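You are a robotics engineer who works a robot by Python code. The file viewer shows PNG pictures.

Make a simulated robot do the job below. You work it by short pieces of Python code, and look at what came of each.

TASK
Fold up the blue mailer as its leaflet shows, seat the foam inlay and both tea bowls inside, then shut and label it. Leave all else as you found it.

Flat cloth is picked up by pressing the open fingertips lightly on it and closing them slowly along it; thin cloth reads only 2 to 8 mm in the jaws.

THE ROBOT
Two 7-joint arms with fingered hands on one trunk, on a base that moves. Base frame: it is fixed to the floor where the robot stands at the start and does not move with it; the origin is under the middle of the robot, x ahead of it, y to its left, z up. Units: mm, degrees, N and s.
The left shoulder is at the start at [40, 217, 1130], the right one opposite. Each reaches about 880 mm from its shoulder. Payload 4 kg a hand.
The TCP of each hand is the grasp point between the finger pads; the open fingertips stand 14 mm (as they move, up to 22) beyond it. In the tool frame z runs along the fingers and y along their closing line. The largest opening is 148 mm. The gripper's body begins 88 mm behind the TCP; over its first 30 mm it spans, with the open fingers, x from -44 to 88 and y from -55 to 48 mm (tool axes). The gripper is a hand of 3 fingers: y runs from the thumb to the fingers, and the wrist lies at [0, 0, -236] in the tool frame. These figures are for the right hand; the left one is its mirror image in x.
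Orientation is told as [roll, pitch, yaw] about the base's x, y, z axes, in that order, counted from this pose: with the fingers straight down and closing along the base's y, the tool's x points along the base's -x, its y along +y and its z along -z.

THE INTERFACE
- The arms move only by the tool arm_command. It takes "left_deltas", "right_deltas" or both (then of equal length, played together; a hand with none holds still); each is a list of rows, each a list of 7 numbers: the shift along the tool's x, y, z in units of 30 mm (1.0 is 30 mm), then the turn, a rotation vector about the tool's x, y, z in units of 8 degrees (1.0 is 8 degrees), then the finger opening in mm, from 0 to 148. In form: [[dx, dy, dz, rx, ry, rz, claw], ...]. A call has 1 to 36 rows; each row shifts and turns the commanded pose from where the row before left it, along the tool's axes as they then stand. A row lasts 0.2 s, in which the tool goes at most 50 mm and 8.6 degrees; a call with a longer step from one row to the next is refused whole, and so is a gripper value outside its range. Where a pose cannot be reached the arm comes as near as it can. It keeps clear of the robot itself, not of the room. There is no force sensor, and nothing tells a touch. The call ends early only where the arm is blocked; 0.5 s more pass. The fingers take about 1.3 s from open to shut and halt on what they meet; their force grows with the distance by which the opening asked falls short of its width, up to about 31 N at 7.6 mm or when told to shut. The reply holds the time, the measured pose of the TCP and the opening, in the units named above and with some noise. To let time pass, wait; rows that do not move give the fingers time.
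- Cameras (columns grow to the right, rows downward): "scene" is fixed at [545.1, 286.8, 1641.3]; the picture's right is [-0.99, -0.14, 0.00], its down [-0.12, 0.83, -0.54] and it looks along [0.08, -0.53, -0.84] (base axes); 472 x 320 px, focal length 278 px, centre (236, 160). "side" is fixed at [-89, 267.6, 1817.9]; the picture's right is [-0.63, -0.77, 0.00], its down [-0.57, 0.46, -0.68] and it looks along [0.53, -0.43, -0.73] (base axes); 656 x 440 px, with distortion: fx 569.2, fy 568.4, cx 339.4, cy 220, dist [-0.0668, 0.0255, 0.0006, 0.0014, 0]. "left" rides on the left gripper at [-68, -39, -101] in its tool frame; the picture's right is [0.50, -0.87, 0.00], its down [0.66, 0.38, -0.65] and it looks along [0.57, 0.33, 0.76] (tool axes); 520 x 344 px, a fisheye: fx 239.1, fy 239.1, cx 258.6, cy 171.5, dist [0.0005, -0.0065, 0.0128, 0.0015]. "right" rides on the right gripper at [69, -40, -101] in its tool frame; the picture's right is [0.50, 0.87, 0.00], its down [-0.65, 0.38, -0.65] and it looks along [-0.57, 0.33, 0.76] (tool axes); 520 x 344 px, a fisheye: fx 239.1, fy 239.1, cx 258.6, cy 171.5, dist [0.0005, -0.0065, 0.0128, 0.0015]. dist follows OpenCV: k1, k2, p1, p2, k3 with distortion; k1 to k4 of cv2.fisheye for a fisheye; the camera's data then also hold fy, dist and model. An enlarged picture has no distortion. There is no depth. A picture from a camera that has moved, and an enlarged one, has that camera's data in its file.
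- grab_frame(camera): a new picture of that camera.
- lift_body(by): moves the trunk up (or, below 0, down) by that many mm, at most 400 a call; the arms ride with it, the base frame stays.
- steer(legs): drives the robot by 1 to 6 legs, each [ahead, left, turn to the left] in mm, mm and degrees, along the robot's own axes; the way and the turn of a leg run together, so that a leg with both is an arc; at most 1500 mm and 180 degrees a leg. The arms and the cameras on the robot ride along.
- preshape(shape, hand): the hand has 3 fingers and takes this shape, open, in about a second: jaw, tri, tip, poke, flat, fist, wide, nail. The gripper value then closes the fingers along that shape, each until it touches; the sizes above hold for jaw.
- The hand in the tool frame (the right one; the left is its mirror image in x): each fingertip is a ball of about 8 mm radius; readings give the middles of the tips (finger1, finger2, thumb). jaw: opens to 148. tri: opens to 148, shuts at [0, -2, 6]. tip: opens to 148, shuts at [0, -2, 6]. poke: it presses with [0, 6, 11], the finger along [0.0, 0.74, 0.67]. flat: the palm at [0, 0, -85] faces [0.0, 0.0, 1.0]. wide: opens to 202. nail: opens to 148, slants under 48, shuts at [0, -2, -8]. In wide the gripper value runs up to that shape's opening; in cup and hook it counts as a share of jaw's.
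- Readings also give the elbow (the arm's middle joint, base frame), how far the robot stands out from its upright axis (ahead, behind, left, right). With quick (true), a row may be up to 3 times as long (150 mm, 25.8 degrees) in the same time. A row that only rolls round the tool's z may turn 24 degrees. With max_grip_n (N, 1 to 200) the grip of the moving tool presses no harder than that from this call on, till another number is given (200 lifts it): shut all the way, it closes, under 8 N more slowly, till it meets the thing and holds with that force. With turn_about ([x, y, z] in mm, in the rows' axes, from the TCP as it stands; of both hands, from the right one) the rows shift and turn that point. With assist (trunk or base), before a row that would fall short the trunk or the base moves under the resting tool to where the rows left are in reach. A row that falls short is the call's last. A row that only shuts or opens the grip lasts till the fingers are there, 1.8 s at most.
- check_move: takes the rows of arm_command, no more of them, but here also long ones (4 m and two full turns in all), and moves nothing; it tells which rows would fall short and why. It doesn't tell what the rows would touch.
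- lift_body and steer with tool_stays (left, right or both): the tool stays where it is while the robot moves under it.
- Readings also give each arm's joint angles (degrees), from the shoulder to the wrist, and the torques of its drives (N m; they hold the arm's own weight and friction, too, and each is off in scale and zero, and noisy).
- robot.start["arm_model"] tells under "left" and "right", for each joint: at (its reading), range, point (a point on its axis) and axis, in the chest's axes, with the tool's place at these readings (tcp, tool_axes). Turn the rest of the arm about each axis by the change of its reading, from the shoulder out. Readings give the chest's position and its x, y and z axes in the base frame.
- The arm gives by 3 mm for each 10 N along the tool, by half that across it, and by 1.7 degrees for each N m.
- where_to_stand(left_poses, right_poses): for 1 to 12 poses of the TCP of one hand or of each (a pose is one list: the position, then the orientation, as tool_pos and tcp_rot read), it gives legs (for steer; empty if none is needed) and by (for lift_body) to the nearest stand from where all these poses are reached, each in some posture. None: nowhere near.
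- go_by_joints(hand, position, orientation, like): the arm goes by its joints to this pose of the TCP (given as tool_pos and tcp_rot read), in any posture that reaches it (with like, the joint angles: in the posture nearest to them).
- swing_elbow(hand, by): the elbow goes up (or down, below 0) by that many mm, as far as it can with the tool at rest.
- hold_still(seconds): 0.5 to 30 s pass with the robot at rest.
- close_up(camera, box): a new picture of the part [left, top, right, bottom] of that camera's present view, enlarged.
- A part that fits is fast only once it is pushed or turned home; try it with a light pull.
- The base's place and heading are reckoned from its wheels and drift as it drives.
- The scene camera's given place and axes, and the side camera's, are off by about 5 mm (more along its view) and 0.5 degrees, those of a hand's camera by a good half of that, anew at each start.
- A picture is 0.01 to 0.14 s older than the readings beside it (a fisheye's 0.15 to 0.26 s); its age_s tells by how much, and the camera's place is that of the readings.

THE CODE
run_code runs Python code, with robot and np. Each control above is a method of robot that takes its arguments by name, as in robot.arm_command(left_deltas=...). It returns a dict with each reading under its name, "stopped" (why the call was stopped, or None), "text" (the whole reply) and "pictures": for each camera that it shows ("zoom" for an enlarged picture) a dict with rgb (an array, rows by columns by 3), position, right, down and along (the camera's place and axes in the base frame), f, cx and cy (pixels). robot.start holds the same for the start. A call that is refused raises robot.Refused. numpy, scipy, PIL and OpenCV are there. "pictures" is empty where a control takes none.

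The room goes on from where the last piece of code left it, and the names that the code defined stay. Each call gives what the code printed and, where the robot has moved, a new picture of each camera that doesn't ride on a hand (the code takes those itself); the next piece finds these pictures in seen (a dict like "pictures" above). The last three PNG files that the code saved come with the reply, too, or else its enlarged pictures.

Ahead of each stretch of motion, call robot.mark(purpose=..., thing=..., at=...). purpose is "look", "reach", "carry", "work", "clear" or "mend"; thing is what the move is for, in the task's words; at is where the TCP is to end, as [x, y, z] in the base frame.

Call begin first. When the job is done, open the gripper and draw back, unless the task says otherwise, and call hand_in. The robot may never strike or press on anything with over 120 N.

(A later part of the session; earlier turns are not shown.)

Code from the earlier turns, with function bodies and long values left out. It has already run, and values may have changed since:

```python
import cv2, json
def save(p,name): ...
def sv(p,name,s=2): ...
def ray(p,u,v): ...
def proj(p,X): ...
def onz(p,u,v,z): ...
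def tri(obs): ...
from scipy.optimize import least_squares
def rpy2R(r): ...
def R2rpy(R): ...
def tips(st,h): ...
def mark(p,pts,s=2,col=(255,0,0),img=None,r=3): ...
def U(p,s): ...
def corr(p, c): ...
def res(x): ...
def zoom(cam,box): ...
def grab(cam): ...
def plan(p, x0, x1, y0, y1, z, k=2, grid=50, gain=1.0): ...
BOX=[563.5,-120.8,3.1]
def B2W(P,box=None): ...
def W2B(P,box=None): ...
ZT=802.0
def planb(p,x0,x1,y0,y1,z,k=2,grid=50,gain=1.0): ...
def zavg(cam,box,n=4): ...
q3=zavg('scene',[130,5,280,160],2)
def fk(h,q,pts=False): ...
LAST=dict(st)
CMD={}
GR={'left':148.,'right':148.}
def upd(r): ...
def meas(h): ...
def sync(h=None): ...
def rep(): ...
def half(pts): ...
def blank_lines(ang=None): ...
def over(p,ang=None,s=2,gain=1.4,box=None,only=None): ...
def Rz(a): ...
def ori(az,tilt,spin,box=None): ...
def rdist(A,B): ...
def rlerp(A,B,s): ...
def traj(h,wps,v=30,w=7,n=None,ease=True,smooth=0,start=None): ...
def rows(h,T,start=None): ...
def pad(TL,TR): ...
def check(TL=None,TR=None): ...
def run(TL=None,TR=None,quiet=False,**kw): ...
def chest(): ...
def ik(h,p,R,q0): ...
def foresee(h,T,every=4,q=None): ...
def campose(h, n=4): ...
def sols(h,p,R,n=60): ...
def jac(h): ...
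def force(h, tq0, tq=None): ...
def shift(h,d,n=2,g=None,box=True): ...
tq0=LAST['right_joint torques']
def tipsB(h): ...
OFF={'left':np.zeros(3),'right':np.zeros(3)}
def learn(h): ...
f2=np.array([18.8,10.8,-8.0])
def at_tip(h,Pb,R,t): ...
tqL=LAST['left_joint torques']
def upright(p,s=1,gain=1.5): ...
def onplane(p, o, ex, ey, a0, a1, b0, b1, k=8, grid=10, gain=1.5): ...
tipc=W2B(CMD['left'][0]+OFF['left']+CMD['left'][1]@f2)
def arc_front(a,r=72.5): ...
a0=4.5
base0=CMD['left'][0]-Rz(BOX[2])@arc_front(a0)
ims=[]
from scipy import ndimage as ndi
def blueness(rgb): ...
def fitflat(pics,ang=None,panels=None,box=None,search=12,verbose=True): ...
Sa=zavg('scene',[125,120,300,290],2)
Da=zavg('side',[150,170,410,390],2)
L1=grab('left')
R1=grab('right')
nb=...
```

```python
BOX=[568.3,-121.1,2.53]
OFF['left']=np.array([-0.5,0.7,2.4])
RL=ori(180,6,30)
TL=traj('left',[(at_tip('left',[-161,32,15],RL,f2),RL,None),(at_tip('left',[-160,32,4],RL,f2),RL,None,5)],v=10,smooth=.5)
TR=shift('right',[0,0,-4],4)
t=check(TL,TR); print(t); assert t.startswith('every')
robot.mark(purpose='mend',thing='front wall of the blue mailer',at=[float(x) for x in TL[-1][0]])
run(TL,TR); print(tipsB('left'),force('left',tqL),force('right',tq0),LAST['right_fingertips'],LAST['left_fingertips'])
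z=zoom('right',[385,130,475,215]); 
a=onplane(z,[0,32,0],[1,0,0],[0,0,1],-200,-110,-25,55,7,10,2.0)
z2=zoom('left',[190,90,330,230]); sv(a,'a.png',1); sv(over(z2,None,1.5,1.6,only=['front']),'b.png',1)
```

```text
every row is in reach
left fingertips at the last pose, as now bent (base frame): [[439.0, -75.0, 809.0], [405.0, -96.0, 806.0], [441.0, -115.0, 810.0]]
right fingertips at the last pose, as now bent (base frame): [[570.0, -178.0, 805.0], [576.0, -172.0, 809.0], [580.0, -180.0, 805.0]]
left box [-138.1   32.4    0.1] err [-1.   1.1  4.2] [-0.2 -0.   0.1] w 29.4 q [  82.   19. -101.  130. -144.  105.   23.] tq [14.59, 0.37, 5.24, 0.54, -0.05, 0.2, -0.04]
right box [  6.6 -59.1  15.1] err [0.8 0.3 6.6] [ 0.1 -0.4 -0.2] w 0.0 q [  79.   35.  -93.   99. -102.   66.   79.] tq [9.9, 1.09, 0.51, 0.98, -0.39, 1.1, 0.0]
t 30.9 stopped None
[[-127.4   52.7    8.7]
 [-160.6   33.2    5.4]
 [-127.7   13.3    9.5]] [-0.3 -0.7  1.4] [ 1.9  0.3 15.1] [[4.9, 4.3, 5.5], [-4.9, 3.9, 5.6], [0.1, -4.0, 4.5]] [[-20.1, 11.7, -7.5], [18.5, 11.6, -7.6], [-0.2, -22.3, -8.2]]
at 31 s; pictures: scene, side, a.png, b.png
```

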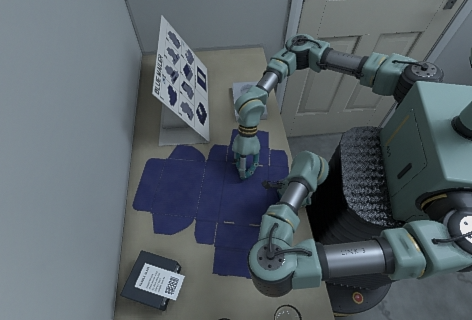

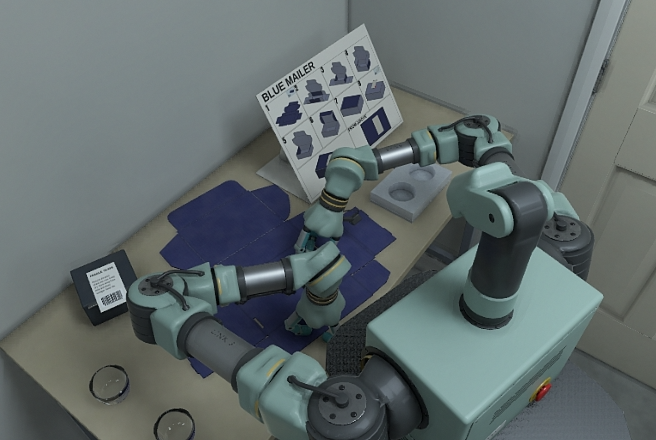

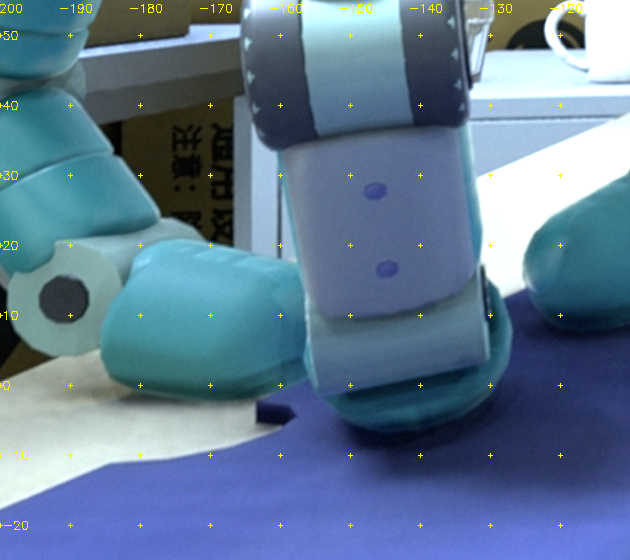

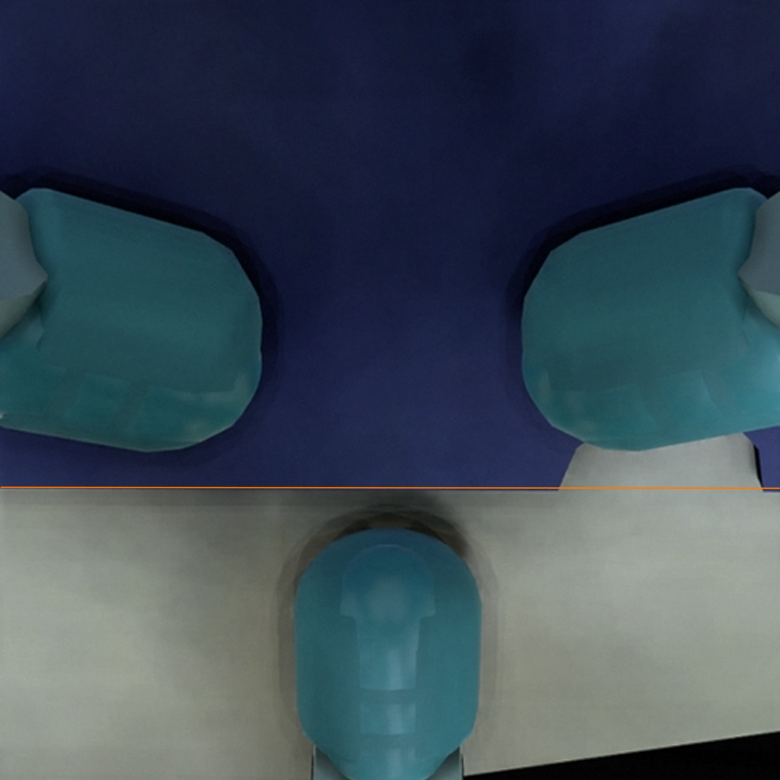

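```python
robot.mark(purpose='work',thing='front wall of the blue mailer',at=[float(x) for x in B2W([-115,32,45])])
run(shift('left',[14,0,-0.5],5),quiet=True)
print(tipsB('left')[1],meas('left')[0]-CMD['left'][0]-OFF['left'],force('left',tqL),LAST['left_joint torques'],LAST['left_fingertips'],force('right',tq0))
z=zoom('right',[385,130,475,215]); ims=[onplane(z,[0,32,0],[1,0,0],[0,0,1],-200,-100,-25,65,6,10,2.0)]
F=force('left',tqL)
tipc=W2B(CMD['left'][0]+OFF['left']+CMD['left'][1]@f2); print('cmd tip',tipc)
r0=66.0
base0=CMD['left'][0]-Rz(BOX[2])@arc_front(0,r0)
TL=[(base0+Rz(BOX[2])@(arc_front(a,r0)+[0,0,2.5]),CMD['left'][1],GR['left']) for a in (2,6,11,16,21,26,30)]
run(TL,quiet=True)
print(tipsB('left')[1],meas('left')[0]-CMD['left'][0]-OFF['left'],force('left',tqL),LAST['left_joint torques'],LAST['left_fingertips'],force('right',tq0))
z=zoom('right',[375,130,475,225]); ims.append(onplane(z,[0,32,0],[1,0,0],[0,0,1],-200,-100,-25,65,6,10,2.0))
sv(np.hstack(ims),'a.png',1)
R1=grab('right'); sv(over(R1,dict(front=28),s=2.5,gain=1.3),'b.png',1)
```

```text
[-154.9   30.6    5.5] [-3.2 -0.6  2.1] [-6.9 -0.5  3.7] [16.31, 1.63, 5.68, -2.29, -1.43, -0.13, -0.05] [[-20.2, 12.1, -7.5], [24.2, 12.8, -8.3], [-0.3, -24.1, -8.2]] [ 3.3  0.6 13.8]
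cmd tip [-146.    32.     3.5]
[-137.1   30.9   39.5] [-0.4 -1.4  0.8] [ 0.5 -0.5 -3.5] [16.72, -0.81, 6.4, 0.26, 0.04, 0.18, -0.02] [[-20.2, 12.1, -7.5], [18.2, 10.9, -7.6], [0.2, -23.2, -8.0]] [ 3.4  1.4 13.4]
at 34 s; pictures: scene, side, a.png, b.png
```

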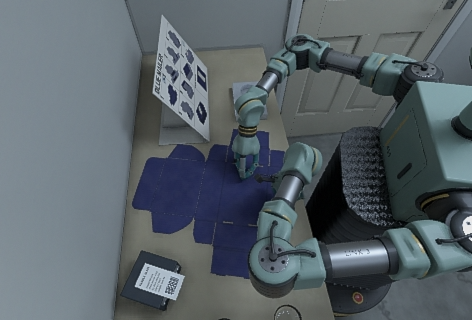

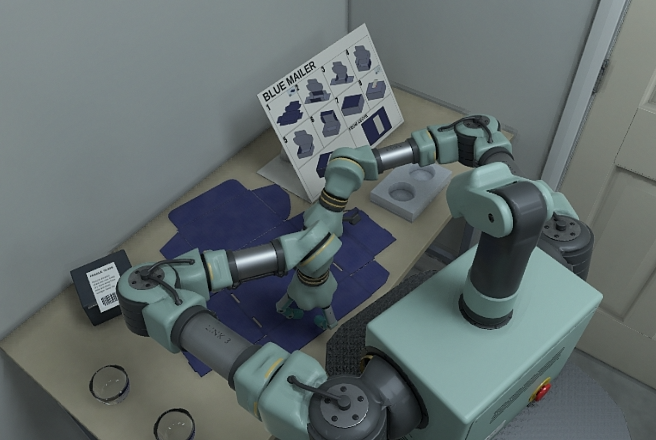

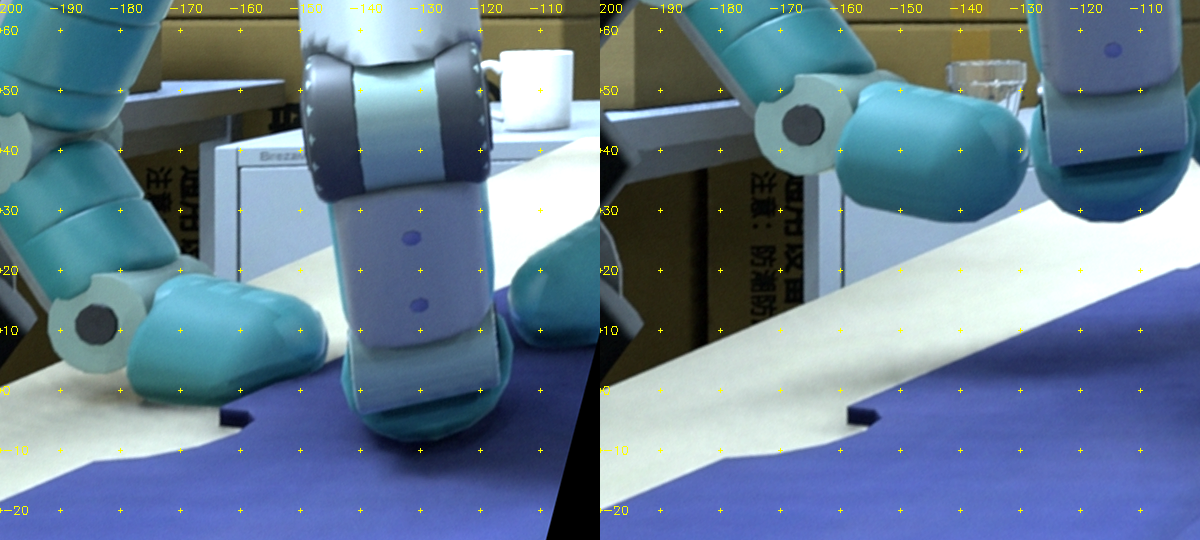

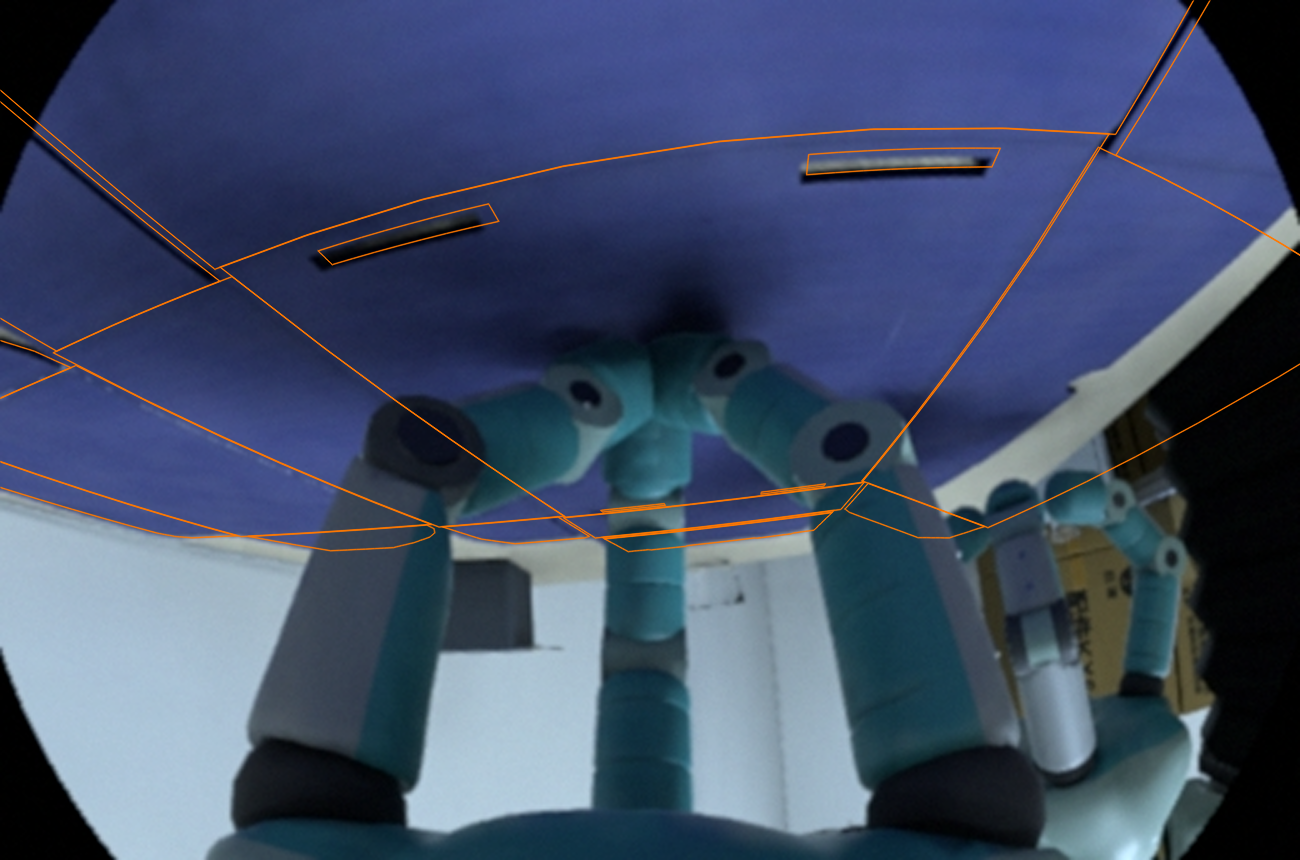

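```python
Sa=zavg('scene',[125,100,320,300],2); Da=zavg('side',[150,170,430,400],2)
for pp in ([Sa],[Da],[Sa,Da]): nb=fitflat(pp)
BOX=nb
sv(np.vstack([plan(Sa,280,980,-480,220,ZT,1.0,50,1.6),plan(Da,280,980,-480,220,ZT,1.0,50,1.6)]),'a.png',1.3)
q4=zavg('scene',[130,5,280,160],2); sv(np.hstack([q3['rgb'][:,60:300],q4['rgb'][:,60:300]]),'b.png',3)
```

```text
fit [570.72, -120.48, 1.78] 271 rms 0.47
fit [571.46, -119.59, 1.68] 265 rms 1.0
fit [570.68, -120.44, 1.79] 537 rms 1.1
at 34 s; pictures: a.png, b.png
```

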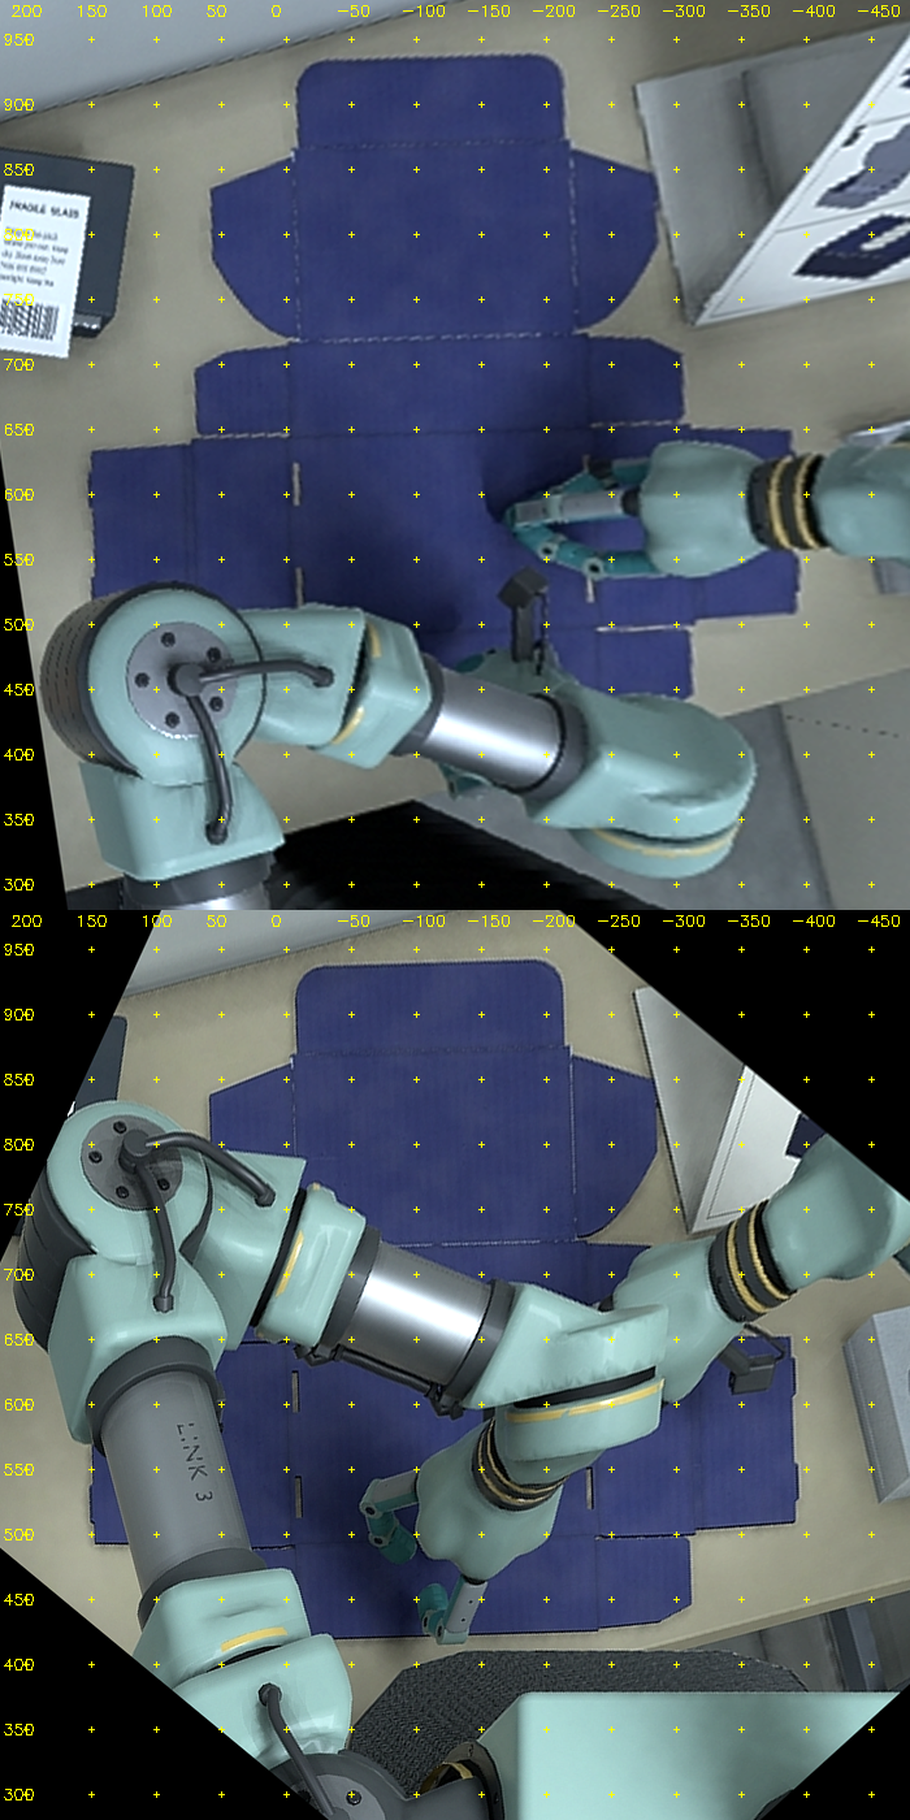

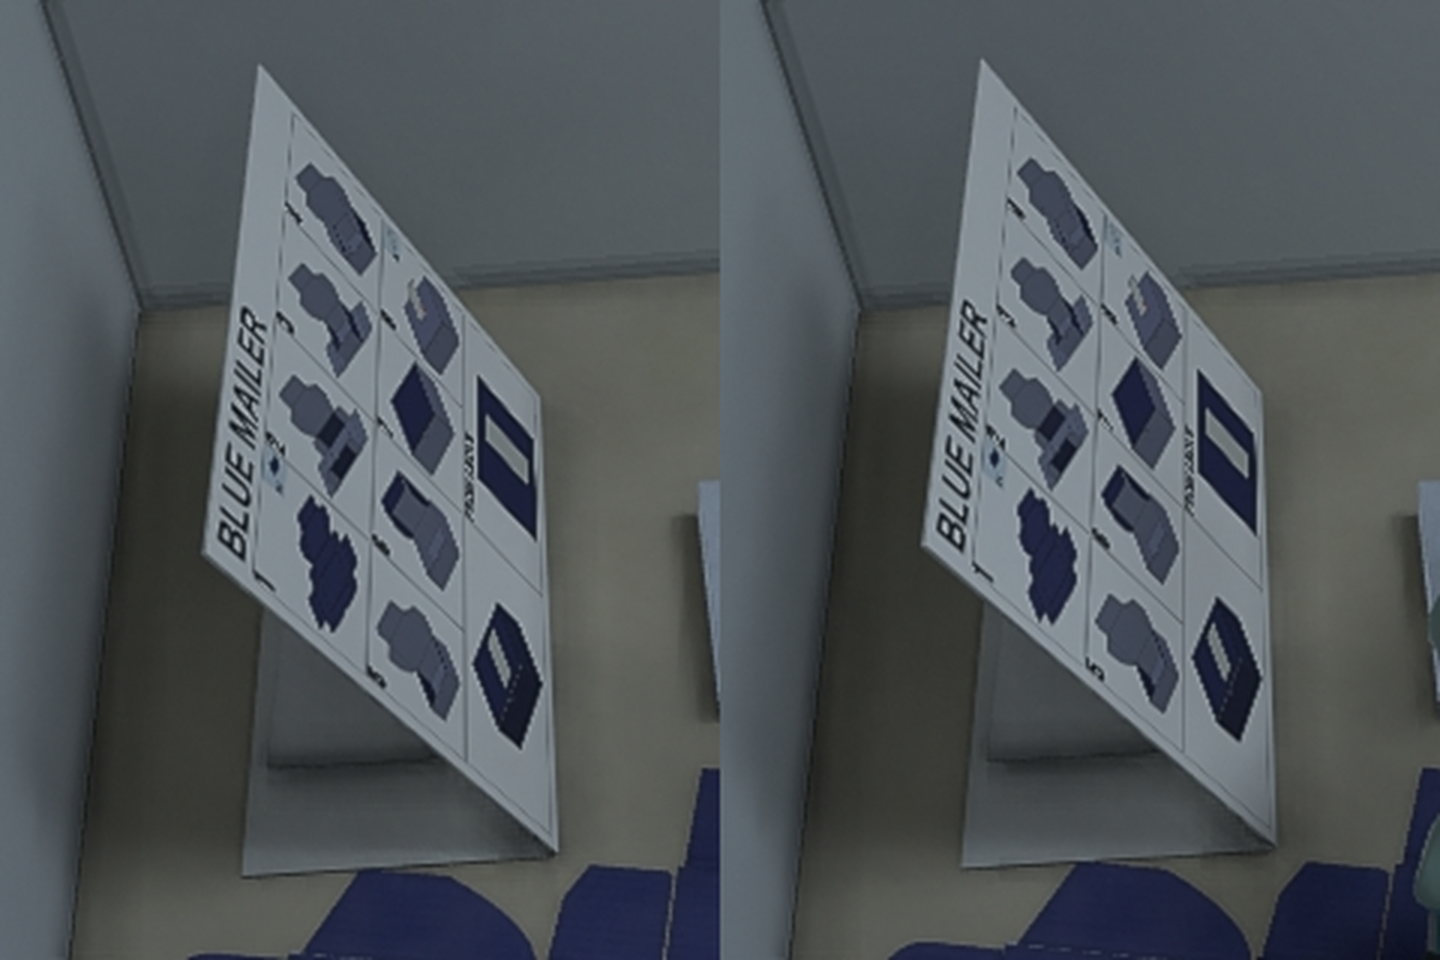

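```python
def ride(r,before):
    # carry the commanded poses along with the base
    pass
c0=np.array(LAST['chest position']); rb0=np.array(LAST['robot x, y, heading']); m0={h:meas(h)[0] for h in CMD}
robot.mark(purpose='work',thing='blue mailer (slide its front wall over the table edge)',at=[float(x) for x in CMD['right'][0]+[-85,5,6]])
r=upd(robot.steer(legs=[[-55,0,0]])); print(r['text'])
r=upd(robot.preshape(shape='poke',hand='left')); print(r['text'])
print(np.array(LAST['chest position'])-c0,np.array(LAST['robot x, y, heading'])-rb0,{h:meas(h)[0]-m0[h] for h in CMD},force('right',tq0))
Sa=zavg('scene',[125,100,340,300],2); Da=zavg('side',[150,170,430,420],2)
nb=fitflat([Sa],box=[BOX[0]-50,BOX[1],BOX[2]]); nb=fitflat([Sa,Da],box=nb)
sv(over(Sa,s=2.5,box=nb),'a.png',1); L1=grab('left'); sv(over(L1,s=2,box=nb),'b.png',1); R1=grab('right'); sv(over(R1,s=2,box=nb),'c.png',1)
```

```text
t: 35.9
left_tool_pos: [397.3, -94.4, 836.3]
left_tcp_rot: [-3.1, -5.2, 32.8]
left_width: 28.9
left_shape: nail
left_fingertips: [[-20.2, 12.1, -7.5], [18.2, 10.9, -7.6], [0.2, -23.2, -8.0]]
left_joint angles: [86.2, 19.8, -97.9, 127.0, -137.6, 105.2, 17.8]
left_joint torques: [16.15, -0.42, 6.48, 0.21, 0.04, 0.12, -0.02]
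left_elbow: [423.4, 177.9, 1100.9]
right_tool_pos: [523.6, -179.4, 818.5]
right_tcp_rot: [20.4, -22.7, 49.0]
right_width: 0.0
right_shape: jaw
right_fingertips: [[4.1, 6.1, 6.0], [-5.4, 4.6, 5.7], [0.2, -1.5, 3.8]]
right_joint angles: [78.9, 34.6, -93.1, 99.1, -102.4, 65.5, 78.5]
right_joint torques: [11.26, 2.26, 0.94, 1.15, -0.49, 0.93, -0.01]
right_elbow: [382.9, -535.5, 1065.6]
trunk travel left (down, up): [-299.0, 206.0]
robot x, y, heading: [32.4, -136.0, 0.1]
stands out: [556.0, 276.0, 377.0, 466.0]
chest position: [36.9, -134.7, 1127.1]
chest axes: [[1.0, -0.0003, -0.0036], [0.0003, 1.0, 0.0005], [0.0036, -0.0005, 1.0]]
t: 37.5
left_tool_pos: [397.3, -94.5, 836.2]
left_tcp_rot: [-3.1, -5.1, 32.8]
left_width: 0.4
left_shape: poke
left_fingertips: [[-15.3, 8.3, -28.7], [16.2, 8.4, -30.8], [-0.2, 3.0, 5.4]]
left_joint angles: [86.2, 19.7, -97.9, 127.2, -137.6, 105.3, 17.9]
left_joint torques: [16.03, -0.43, 6.3, 0.47, -0.03, 0.15, -0.01]
left_elbow: [423.4, 177.9, 1100.9]
right_tool_pos: [523.8, -177.5, 819.2]
right_tcp_rot: [20.5, -22.8, 48.9]
right_width: 0.0
right_shape: jaw
right_fingertips: [[3.9, 5.1, 6.3], [-5.4, 4.6, 5.7], [0.5, -3.2, 5.5]]
right_joint angles: [79.0, 34.7, -93.0, 99.3, -102.4, 65.6, 78.6]
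right_joint torques: [16.81, 1.76, 6.11, 1.29, -0.17, -0.08, -0.04]
right_elbow: [382.9, -535.5, 1065.6]
trunk travel left (down, up): [-299.0, 206.0]
robot x, y, heading: [32.3, -136.1, 0.1]
stands out: [556.0, 276.0, 377.0, 466.0]
chest position: [37.3, -135.7, 1129.2]
chest axes: [[1.0, -0.0004, -0.0043], [0.0004, 1.0, 0.0005], [0.0043, -0.0005, 1.0]]
[-54.3  -0.5   0. ] [-53.7  -3.2   0.2] {'left': array([-54.5,   1.1,   0.1]), 'right': array([-54.3,   2.1,   0.4])} [-0.5  1.   1.7]
fit [505.03, -119.55, 1.51] 33 rms 2.24
fit [493.6, -119.59, 1.68] 100 rms 1.85
at 37 s; pictures: scene, side, a.png, b.png, c.png
```

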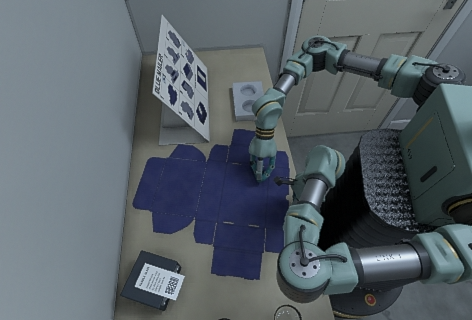

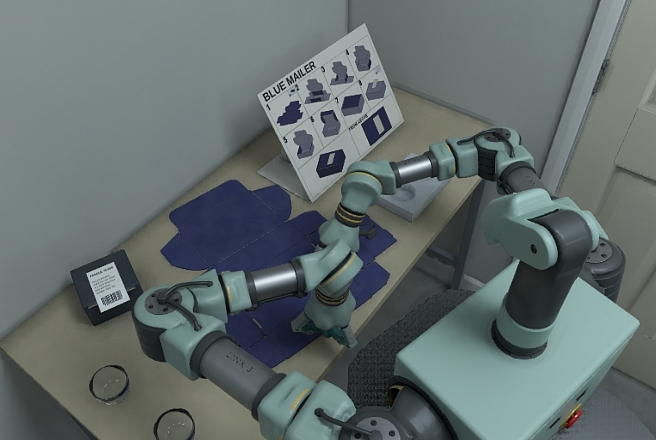

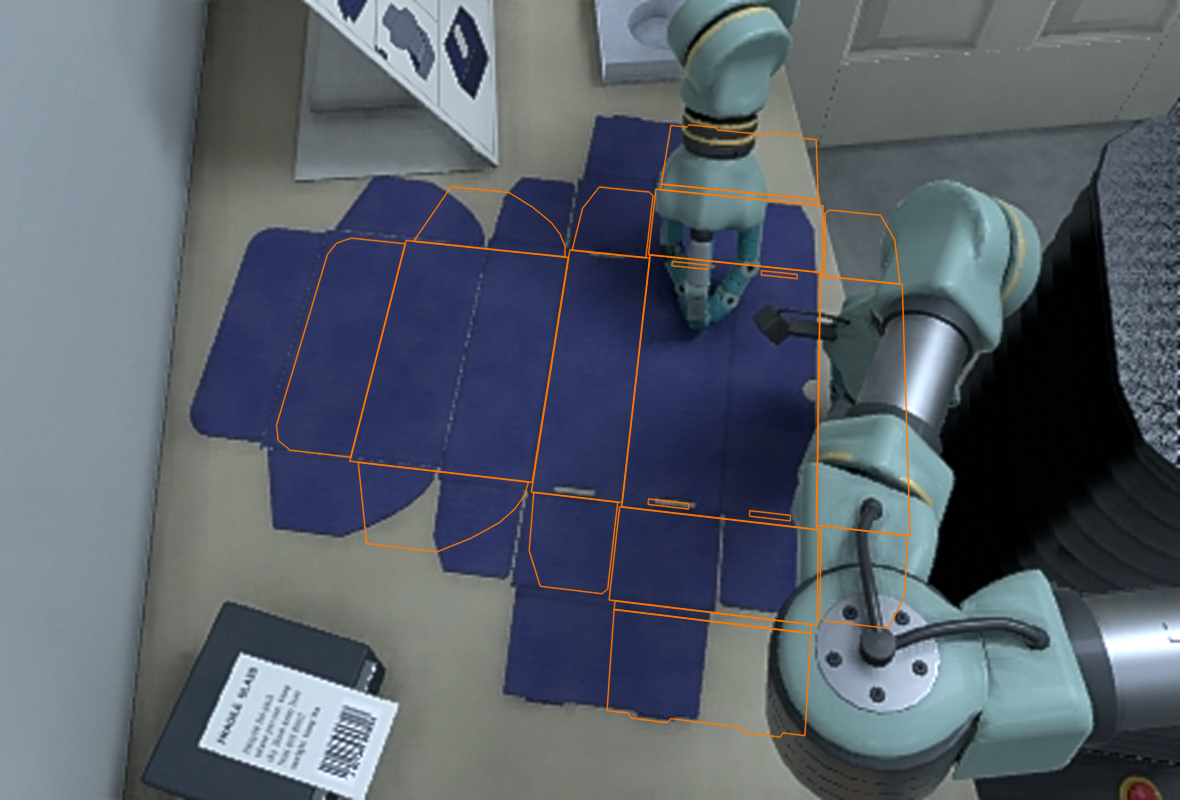

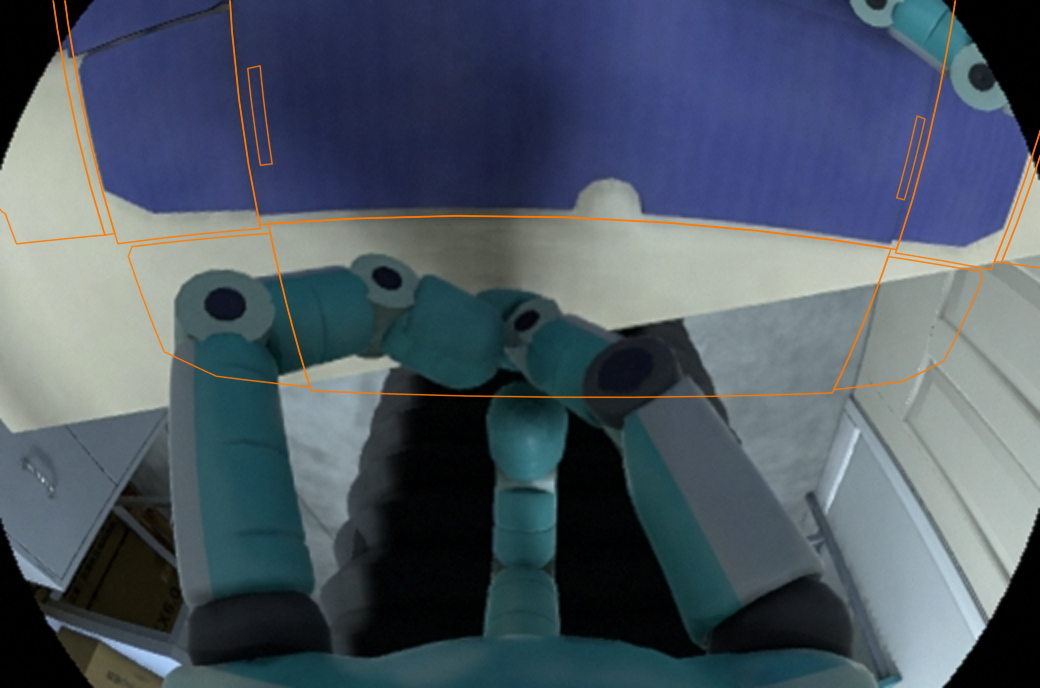

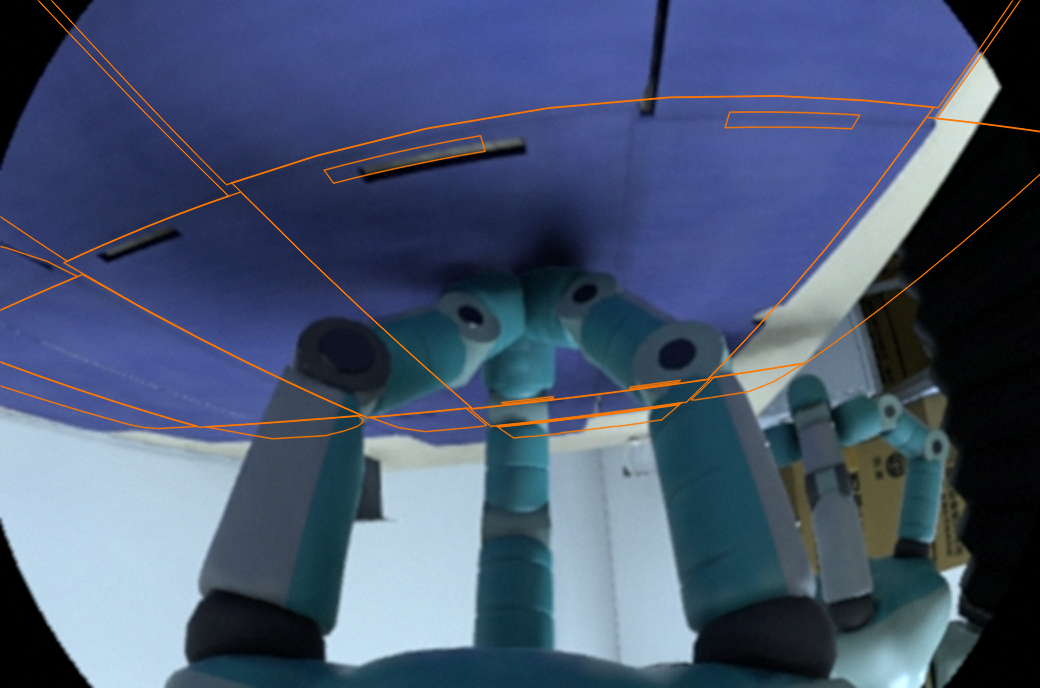

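```python
nb=fitflat([Sa,Da]); BOX=nb
sync(); GR['left']=0.; OFF={'left':np.zeros(3),'right':np.zeros(3)}
RH=ori(0,0,90)
TR=traj('right',[(B2W([-25,-55,45]),ori(-90,17,68),45),(B2W([6,-50,32]),RH,104),(B2W([6,-50,19]),RH,104,8)],smooth=1.2)
BOX2=[BOX[0]-100,BOX[1],BOX[2]]
TH=np.array([0,3,5.4])
RL=ori(90,15,-65)
TL=traj('left',[(B2W([-161,80,30],BOX2)-RL@TH,RL,None)],n=len(TR)+3)
print(len(TL),len(TR)); q=foresee('left',TL); foresee('right',TR); print(check(TL,TR))
TL2=traj('left',[(B2W([-161,80,-11],BOX2)-RL@TH,RL,None),(B2W([-139,85,-11],BOX2)-RL@TH,RL,None)],v=10,start=TL[-1])
foresee('left',TL2,q=q); print(check(TL+TL2))
```

```text
fit [568.37, -119.71, 1.51] 587 rms 1.02
14 11
0 [  86.   20.  -98.  127. -137.  104.   15.] 0.0 [ 425.  180. 1102.]
4 [  89.   25. -103.  137. -139.   95.   -4.] 0.0 [ 416.  210. 1115.]
8 [  92.   30. -109.  144. -138.   84.  -27.] 3.0 [ 403.  242. 1129.]
9 [  93.   31. -111.  144. -137.   81.  -34.] 12.6 [ 399.  250. 1135.]
10 [  94.   33. -113.  144. -136.   77.  -40.] 21.3 [ 395.  257. 1141.]
11 [  96.   34. -115.  144. -135.   74.  -47.] 29.0 [ 392.  263. 1147.]
12 [  97.   34. -117.  144. -134.   71.  -52.] 34.2 [ 389.  266. 1154.]
13 [  98.   34. -118.  144. -134.   69.  -54.] 36.5 [ 389.  267. 1158.]
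0 [  80.   33.  -94.   97. -102.   67.   76.] 0.0 [ 389. -526. 1073.]
4 [  91.   23. -102.   90. -105.   78.   58.] 0.0 [ 420. -467. 1129.]
8 [  94.   12. -110.   79. -106.   85.   39.] 0.0 [ 436. -398. 1147.]
10 [  94.   12. -111.   78. -107.   84.   39.] 0.0 [ 436. -396. 1142.]
left hand would fall short: row 9, 10, 11, 12, 13 (row 9: joint 4 at its end (1 is at the shoulder); short by 5.0 mm and 3.0 degrees; the last pose is in reach with the trunk moved by 100.0 mm; with assist the robot looks for a place from which the rows are in reach)
left fingertips at the last pose, as now bent (base frame): [[317.0, -46.0, 867.0], [304.0, -18.0, 862.0], [306.0, -44.0, 832.0]]
right fingertips at the last pose, as now bent (base frame): [[571.0, -175.0, 814.0], [570.0, -166.0, 814.0], [579.0, -171.0, 815.0]]
0 [  98.   34. -119.  144. -135.   69.  -54.] 35.3 [ 389.  266. 1157.]
1 [  97.   34. -120.  144. -136.   68.  -53.] 32.5 [ 391.  264. 1153.]
2 [  96.   33. -121.  144. -138.   68.  -52.] 28.2 [ 392.  262. 1147.]
3 [  95.   33. -122.  144. -140.   68.  -52.] 23.4 [ 393.  261. 1140.]
4 [  94.   33. -123.  144. -142.   68.  -51.] 18.1 [ 394.  259. 1133.]
5 [  93.   33. -124.  144. -142.   67.  -52.] 9.9 [ 394.  260. 1131.]
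8 [  95.   34. -124.  142. -138.   64.  -56.] 0.0 [ 389.  269. 1139.]
left hand would fall short: row 9, 10, 11, 12, 13 (row 9: joint 4 at its end (1 is at the shoulder); short by 4.0 mm and 2.0 degrees; another posture of the arm reaches the last pose; with assist the robot looks for a place from which the rows are in reach)
left fingertips at the last pose, as now bent (base frame): [[339.0, -40.0, 826.0], [326.0, -13.0, 821.0], [328.0, -38.0, 791.0]]
at 37 s; pictures: scene, side
```

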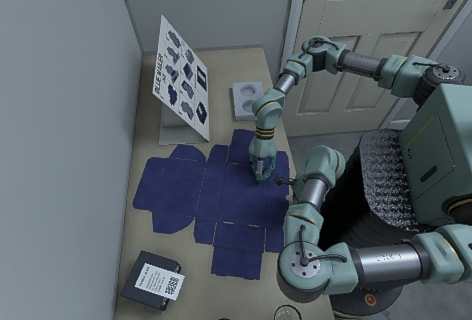

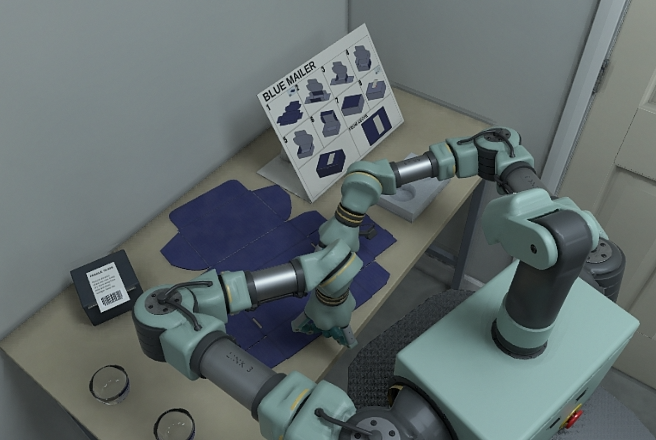

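```python
RL=ori(90,6,-65)
pL=B2W([-161,70,30],BOX2)-RL@TH+[35,0,0]
TL=traj('left',[(pL,RL,None)],n=15)
TR=traj('right',[(B2W([-25,-55,45]),ori(-90,17,68),45),(B2W([6,-50,32]),RH,104),(B2W([6,-50,20]),RH,104,8)],smooth=1.2,n=13)
t=check(TL,TR); print(t); assert t.startswith('every')
robot.mark(purpose='mend',thing='base of the blue mailer (new hold)',at=[float(x) for x in B2W([6,-50,16])])
run(TL,TR); print(LAST['right_fingertips']); learn('left'); learn('right'); tq0=LAST['right_joint torques']
print(tipsB('right'))
dz=W2B(meas('right')[0])[2]-16.2
run(None,shift('right',[0,0,-dz-5],3)); print(force('right',tq0),LAST['right_fingertips'])
```

```text
every row is in reach
left fingertips at the last pose, as now bent (base frame): [[353.0, -61.0, 867.0], [339.0, -34.0, 866.0], [341.0, -54.0, 832.0]]
right fingertips at the last pose, as now bent (base frame): [[571.0, -175.0, 814.0], [571.0, -166.0, 814.0], [579.0, -171.0, 815.0]]
left box [-227.    70.5   34.6] err [ 1.7 -0.5 -0.9] [-0.1 -0.1 -0. ] w 0.4 q [  98.   27. -112.  140. -126.   80.  -62.] tq [14.6, -0.52, 5.33, 0.69, 0.03, 0.11, -0.01]
right box [  6.2 -51.8  18.7] err [ 0.2 -1.8 -1.3] [-0.1  0.1 -0.1] w 103.1 q [  94.   12. -110.   80. -107.   85.   40.] tq [20.75, 1.77, 6.5, -0.23, -0.03, 0.07, 0.01]
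t 41.8 stopped None
[[51.7, 29.8, 5.9], [-50.9, 30.2, 6.1], [-0.4, -60.5, 5.7]]
[[ -23.7 -103.4   12.9]
 [ -23.9   -0.8   12.6]
 [  66.7  -51.5   12.9]]
left box [-227.1   71.    34.7] err [ 1.6  0.  -0.8] [-0.1 -0.1 -0. ] w 0.4 q [  98.   27. -112.  140. -126.   80.  -62.] tq [14.55, -0.3, 5.27, 0.0, 0.08, 0.04, -0.07]
right box [  6.5 -51.6  14.1] err [ 0.5 -1.6  1.6] [-0.1  0.1 -0.1] w 103.0 q [  94.   12. -110.   80. -107.   84.   40.] tq [16.16, -0.29, 4.15, -0.4, 0.01, 0.08, -0.03]
t 42.6 stopped None
[ 0.1 -0.3  8.8] [[51.7, 29.8, 5.9], [-50.9, 30.2, 6.1], [-0.4, -60.5, 5.7]]
at 43 s; pictures: scene, side
```

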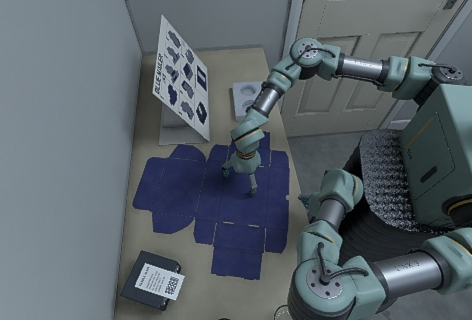

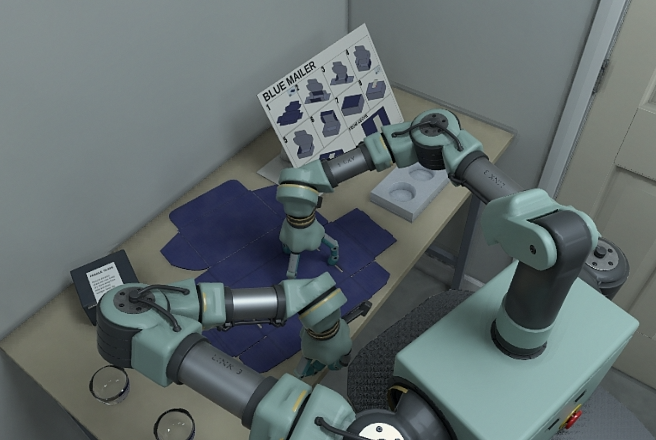

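```python
robot.mark(purpose='work',thing='blue mailer (slide its front wall over the table edge)',at=[float(x) for x in CMD['right'][0]+[-100,0,4]])
TR=traj('right',[(CMD['right'][0]+[-65,2,0],None,None)],v=10)
run(None,TR); print(force('right',tq0),LAST['right_fingertips'])
Sa=zavg('scene',[125,100,340,300],2)
def fitany(pics,cands,**kw):
    # choose the start whose outline agrees best with the blue area
    best=None
    for b in cands:
        sc=0
        for p in pics:
            bl=blueness(p['rgb'])>.3; m=np.zeros(bl.shape,np.uint8)
            for n,P in blank_lines(kw.get('ang')).items(): cv2.fillPoly(m,[np.round(proj(p,B2W(P,b))).astype(np.int32)],1)
            sc+=(bl&(m==0)).sum()
        if best is None or sc<best[0]: best=(sc,b)
    return fitflat(pics,box=best[1],**kw)
nb=fitany([Sa],[[BOX[0]-d,BOX[1],BOX[2]] for d in range(0,80,10)])
sv(over(Sa,s=2.5,box=nb),'a.png',1)
```

```text
left box [-226.8   71.    34.5] err [ 1.9  0.  -1. ] [-0.2 -0.  -0.1] w 0.4 q [  98.   27. -112.  140. -126.   80.  -62.] tq [15.07, -0.35, 5.49, 0.49, 0.08, 0.13, 0.01]
right box [-57.1 -47.   15.7] err [ 1.8 -0.7  3.2] [ 0.2  0.2 -0.1] w 104.3 q [  94.   16. -110.   96. -112.   84.   54.] tq [13.92, 0.64, 3.88, 1.41, 0.57, 0.34, 0.08]
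t 45.0 stopped None
[ 2.9 -0.6 10.7] [[51.7, 29.8, 5.9], [-51.7, 30.1, 6.3], [-0.4, -60.5, 5.7]]
fit [566.75, -119.58, 1.34] 368 rms 0.44
at 45 s; pictures: scene, side, a.png
```

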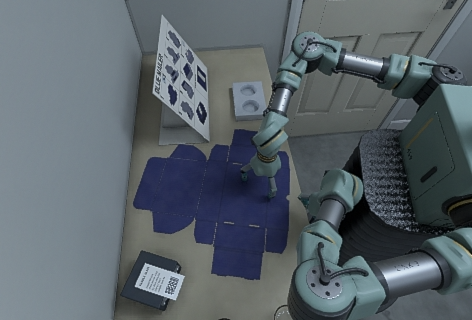

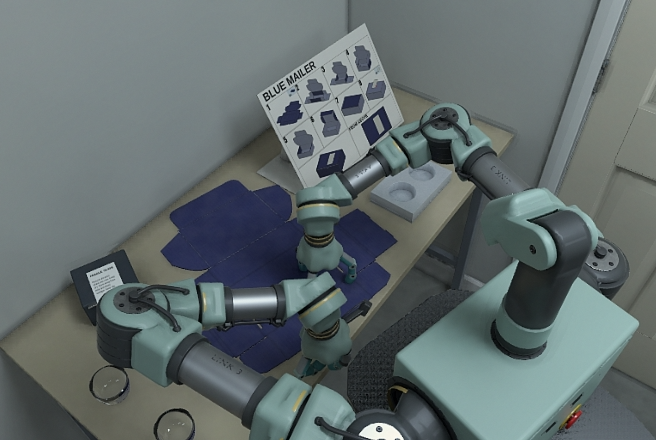

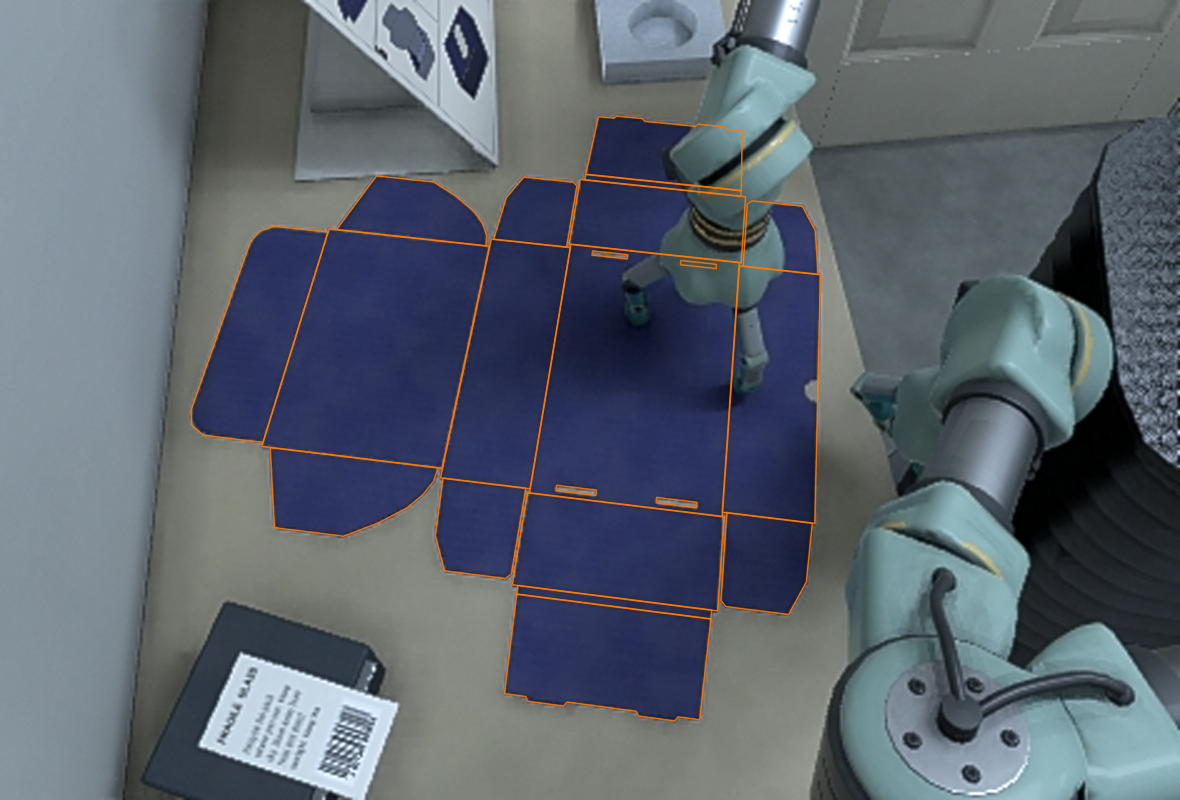

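```python
BOX=nb
RL=ori(180,4,-65); RH=ori(180,4,90)
OFF['left']=np.array([0,0,-2.5]); OFF['right']=np.array([0,-1.,-2.])
TL=traj('left',[(at_tip('left',[60,215,36],RL,TH),RL,None),(at_tip('left',[94,232,26],RL,TH),RL,None,20),(at_tip('left',[94,232,16],RL,TH),RL,None,10)],v=35,smooth=1)
TR=traj('right',[(B2W([-45,-60,42]),None,90,20),(B2W([70,-215,42]),RH,10),(B2W([92,-232,32])-OFF['right'],RH,0,20),(B2W([92,-232,22])-OFF['right'],RH,0,10)],smooth=1,n=len(TL))
print(len(TL)); foresee('left',TL); foresee('right',TR); t=check(TL,TR); print(t); assert t.startswith('every')
robot.mark(purpose='mend',thing='blue mailer (fingertips behind its side flaps)',at=[float(x) for x in B2W([92,-232,14])])
run(TL,TR); print(tipsB('left')[2],tipsB('right'))
learn('left'); learn('right'); tq0=LAST['right_joint torques']; tqL=LAST['left_joint torques']
L1=grab('left'); R1=grab('right'); sv(np.vstack([over(L1,s=2),over(R1,s=2)]),'a.png',1)
```

```text
15
0 [  98.   28. -113.  137. -124.   79.  -66.] 0.0 [ 406.  232. 1163.]
4 [ 103.   35. -117.  120. -113.   76.  -92.] 0.0 [ 382.  272. 1181.]
8 [ 103.   34. -120.   95. -105.   76. -118.] 0.0 [ 384.  269. 1182.]
12 [  99.   29. -120.   70.  -98.   78. -139.] 0.0 [ 402.  241. 1161.]
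14 [  97.   29. -120.   68.  -98.   77. -140.] 0.0 [ 404.  238. 1154.]
0 [  95.   16. -110.   96. -111.   84.   53.] 0.0 [ 431. -421. 1146.]
4 [  98.   21. -111.   91. -108.   85.   42.] 0.0 [ 422. -452. 1163.]
8 [  97.   26. -113.   81. -106.   83.   27.] 0.0 [ 411. -484. 1160.]
12 [  95.   26. -113.   65. -103.   83.   12.] 0.0 [ 412. -483. 1144.]
14 [  94.   25. -113.   64. -103.   82.   12.] 0.0 [ 414. -481. 1138.]
every row is in reach
left fingertips at the last pose, as now bent (base frame): [[667.0, 103.0, 859.0], [652.0, 131.0, 858.0], [653.0, 112.0, 820.0]]
right fingertips at the last pose, as now bent (base frame): [[636.0, -403.0, 817.0], [634.0, -299.0, 817.0], [725.0, -348.0, 823.0]]
left box [ 91.4 229.5  23.4] err [ 0.5 -1.2 -0.3] [-0.1 -0.  -0.1] w 0.4 q [  97.   30. -119.   70. -100.   78. -139.] tq [20.04, -0.82, 5.7, -2.18, 0.04, 0.11, -0.04]
right box [  91.7 -232.4   20.8] err [-0.3 -1.4 -3.2] [-0.2  0.2  0.2] w 0.0 q [  94.   26. -113.   66. -104.   82.   13.] tq [20.45, 0.45, 5.64, -0.67, -0.11, -0.06, 0.04]
t 48.6 stopped None
[ 92.1 229.4  17. ] [[  89.4 -237.3   15.8]
 [  89.6 -227.    15.7]
 [  97.  -231.6   16.2]]
at 49 s; pictures: scene, side, a.png
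```

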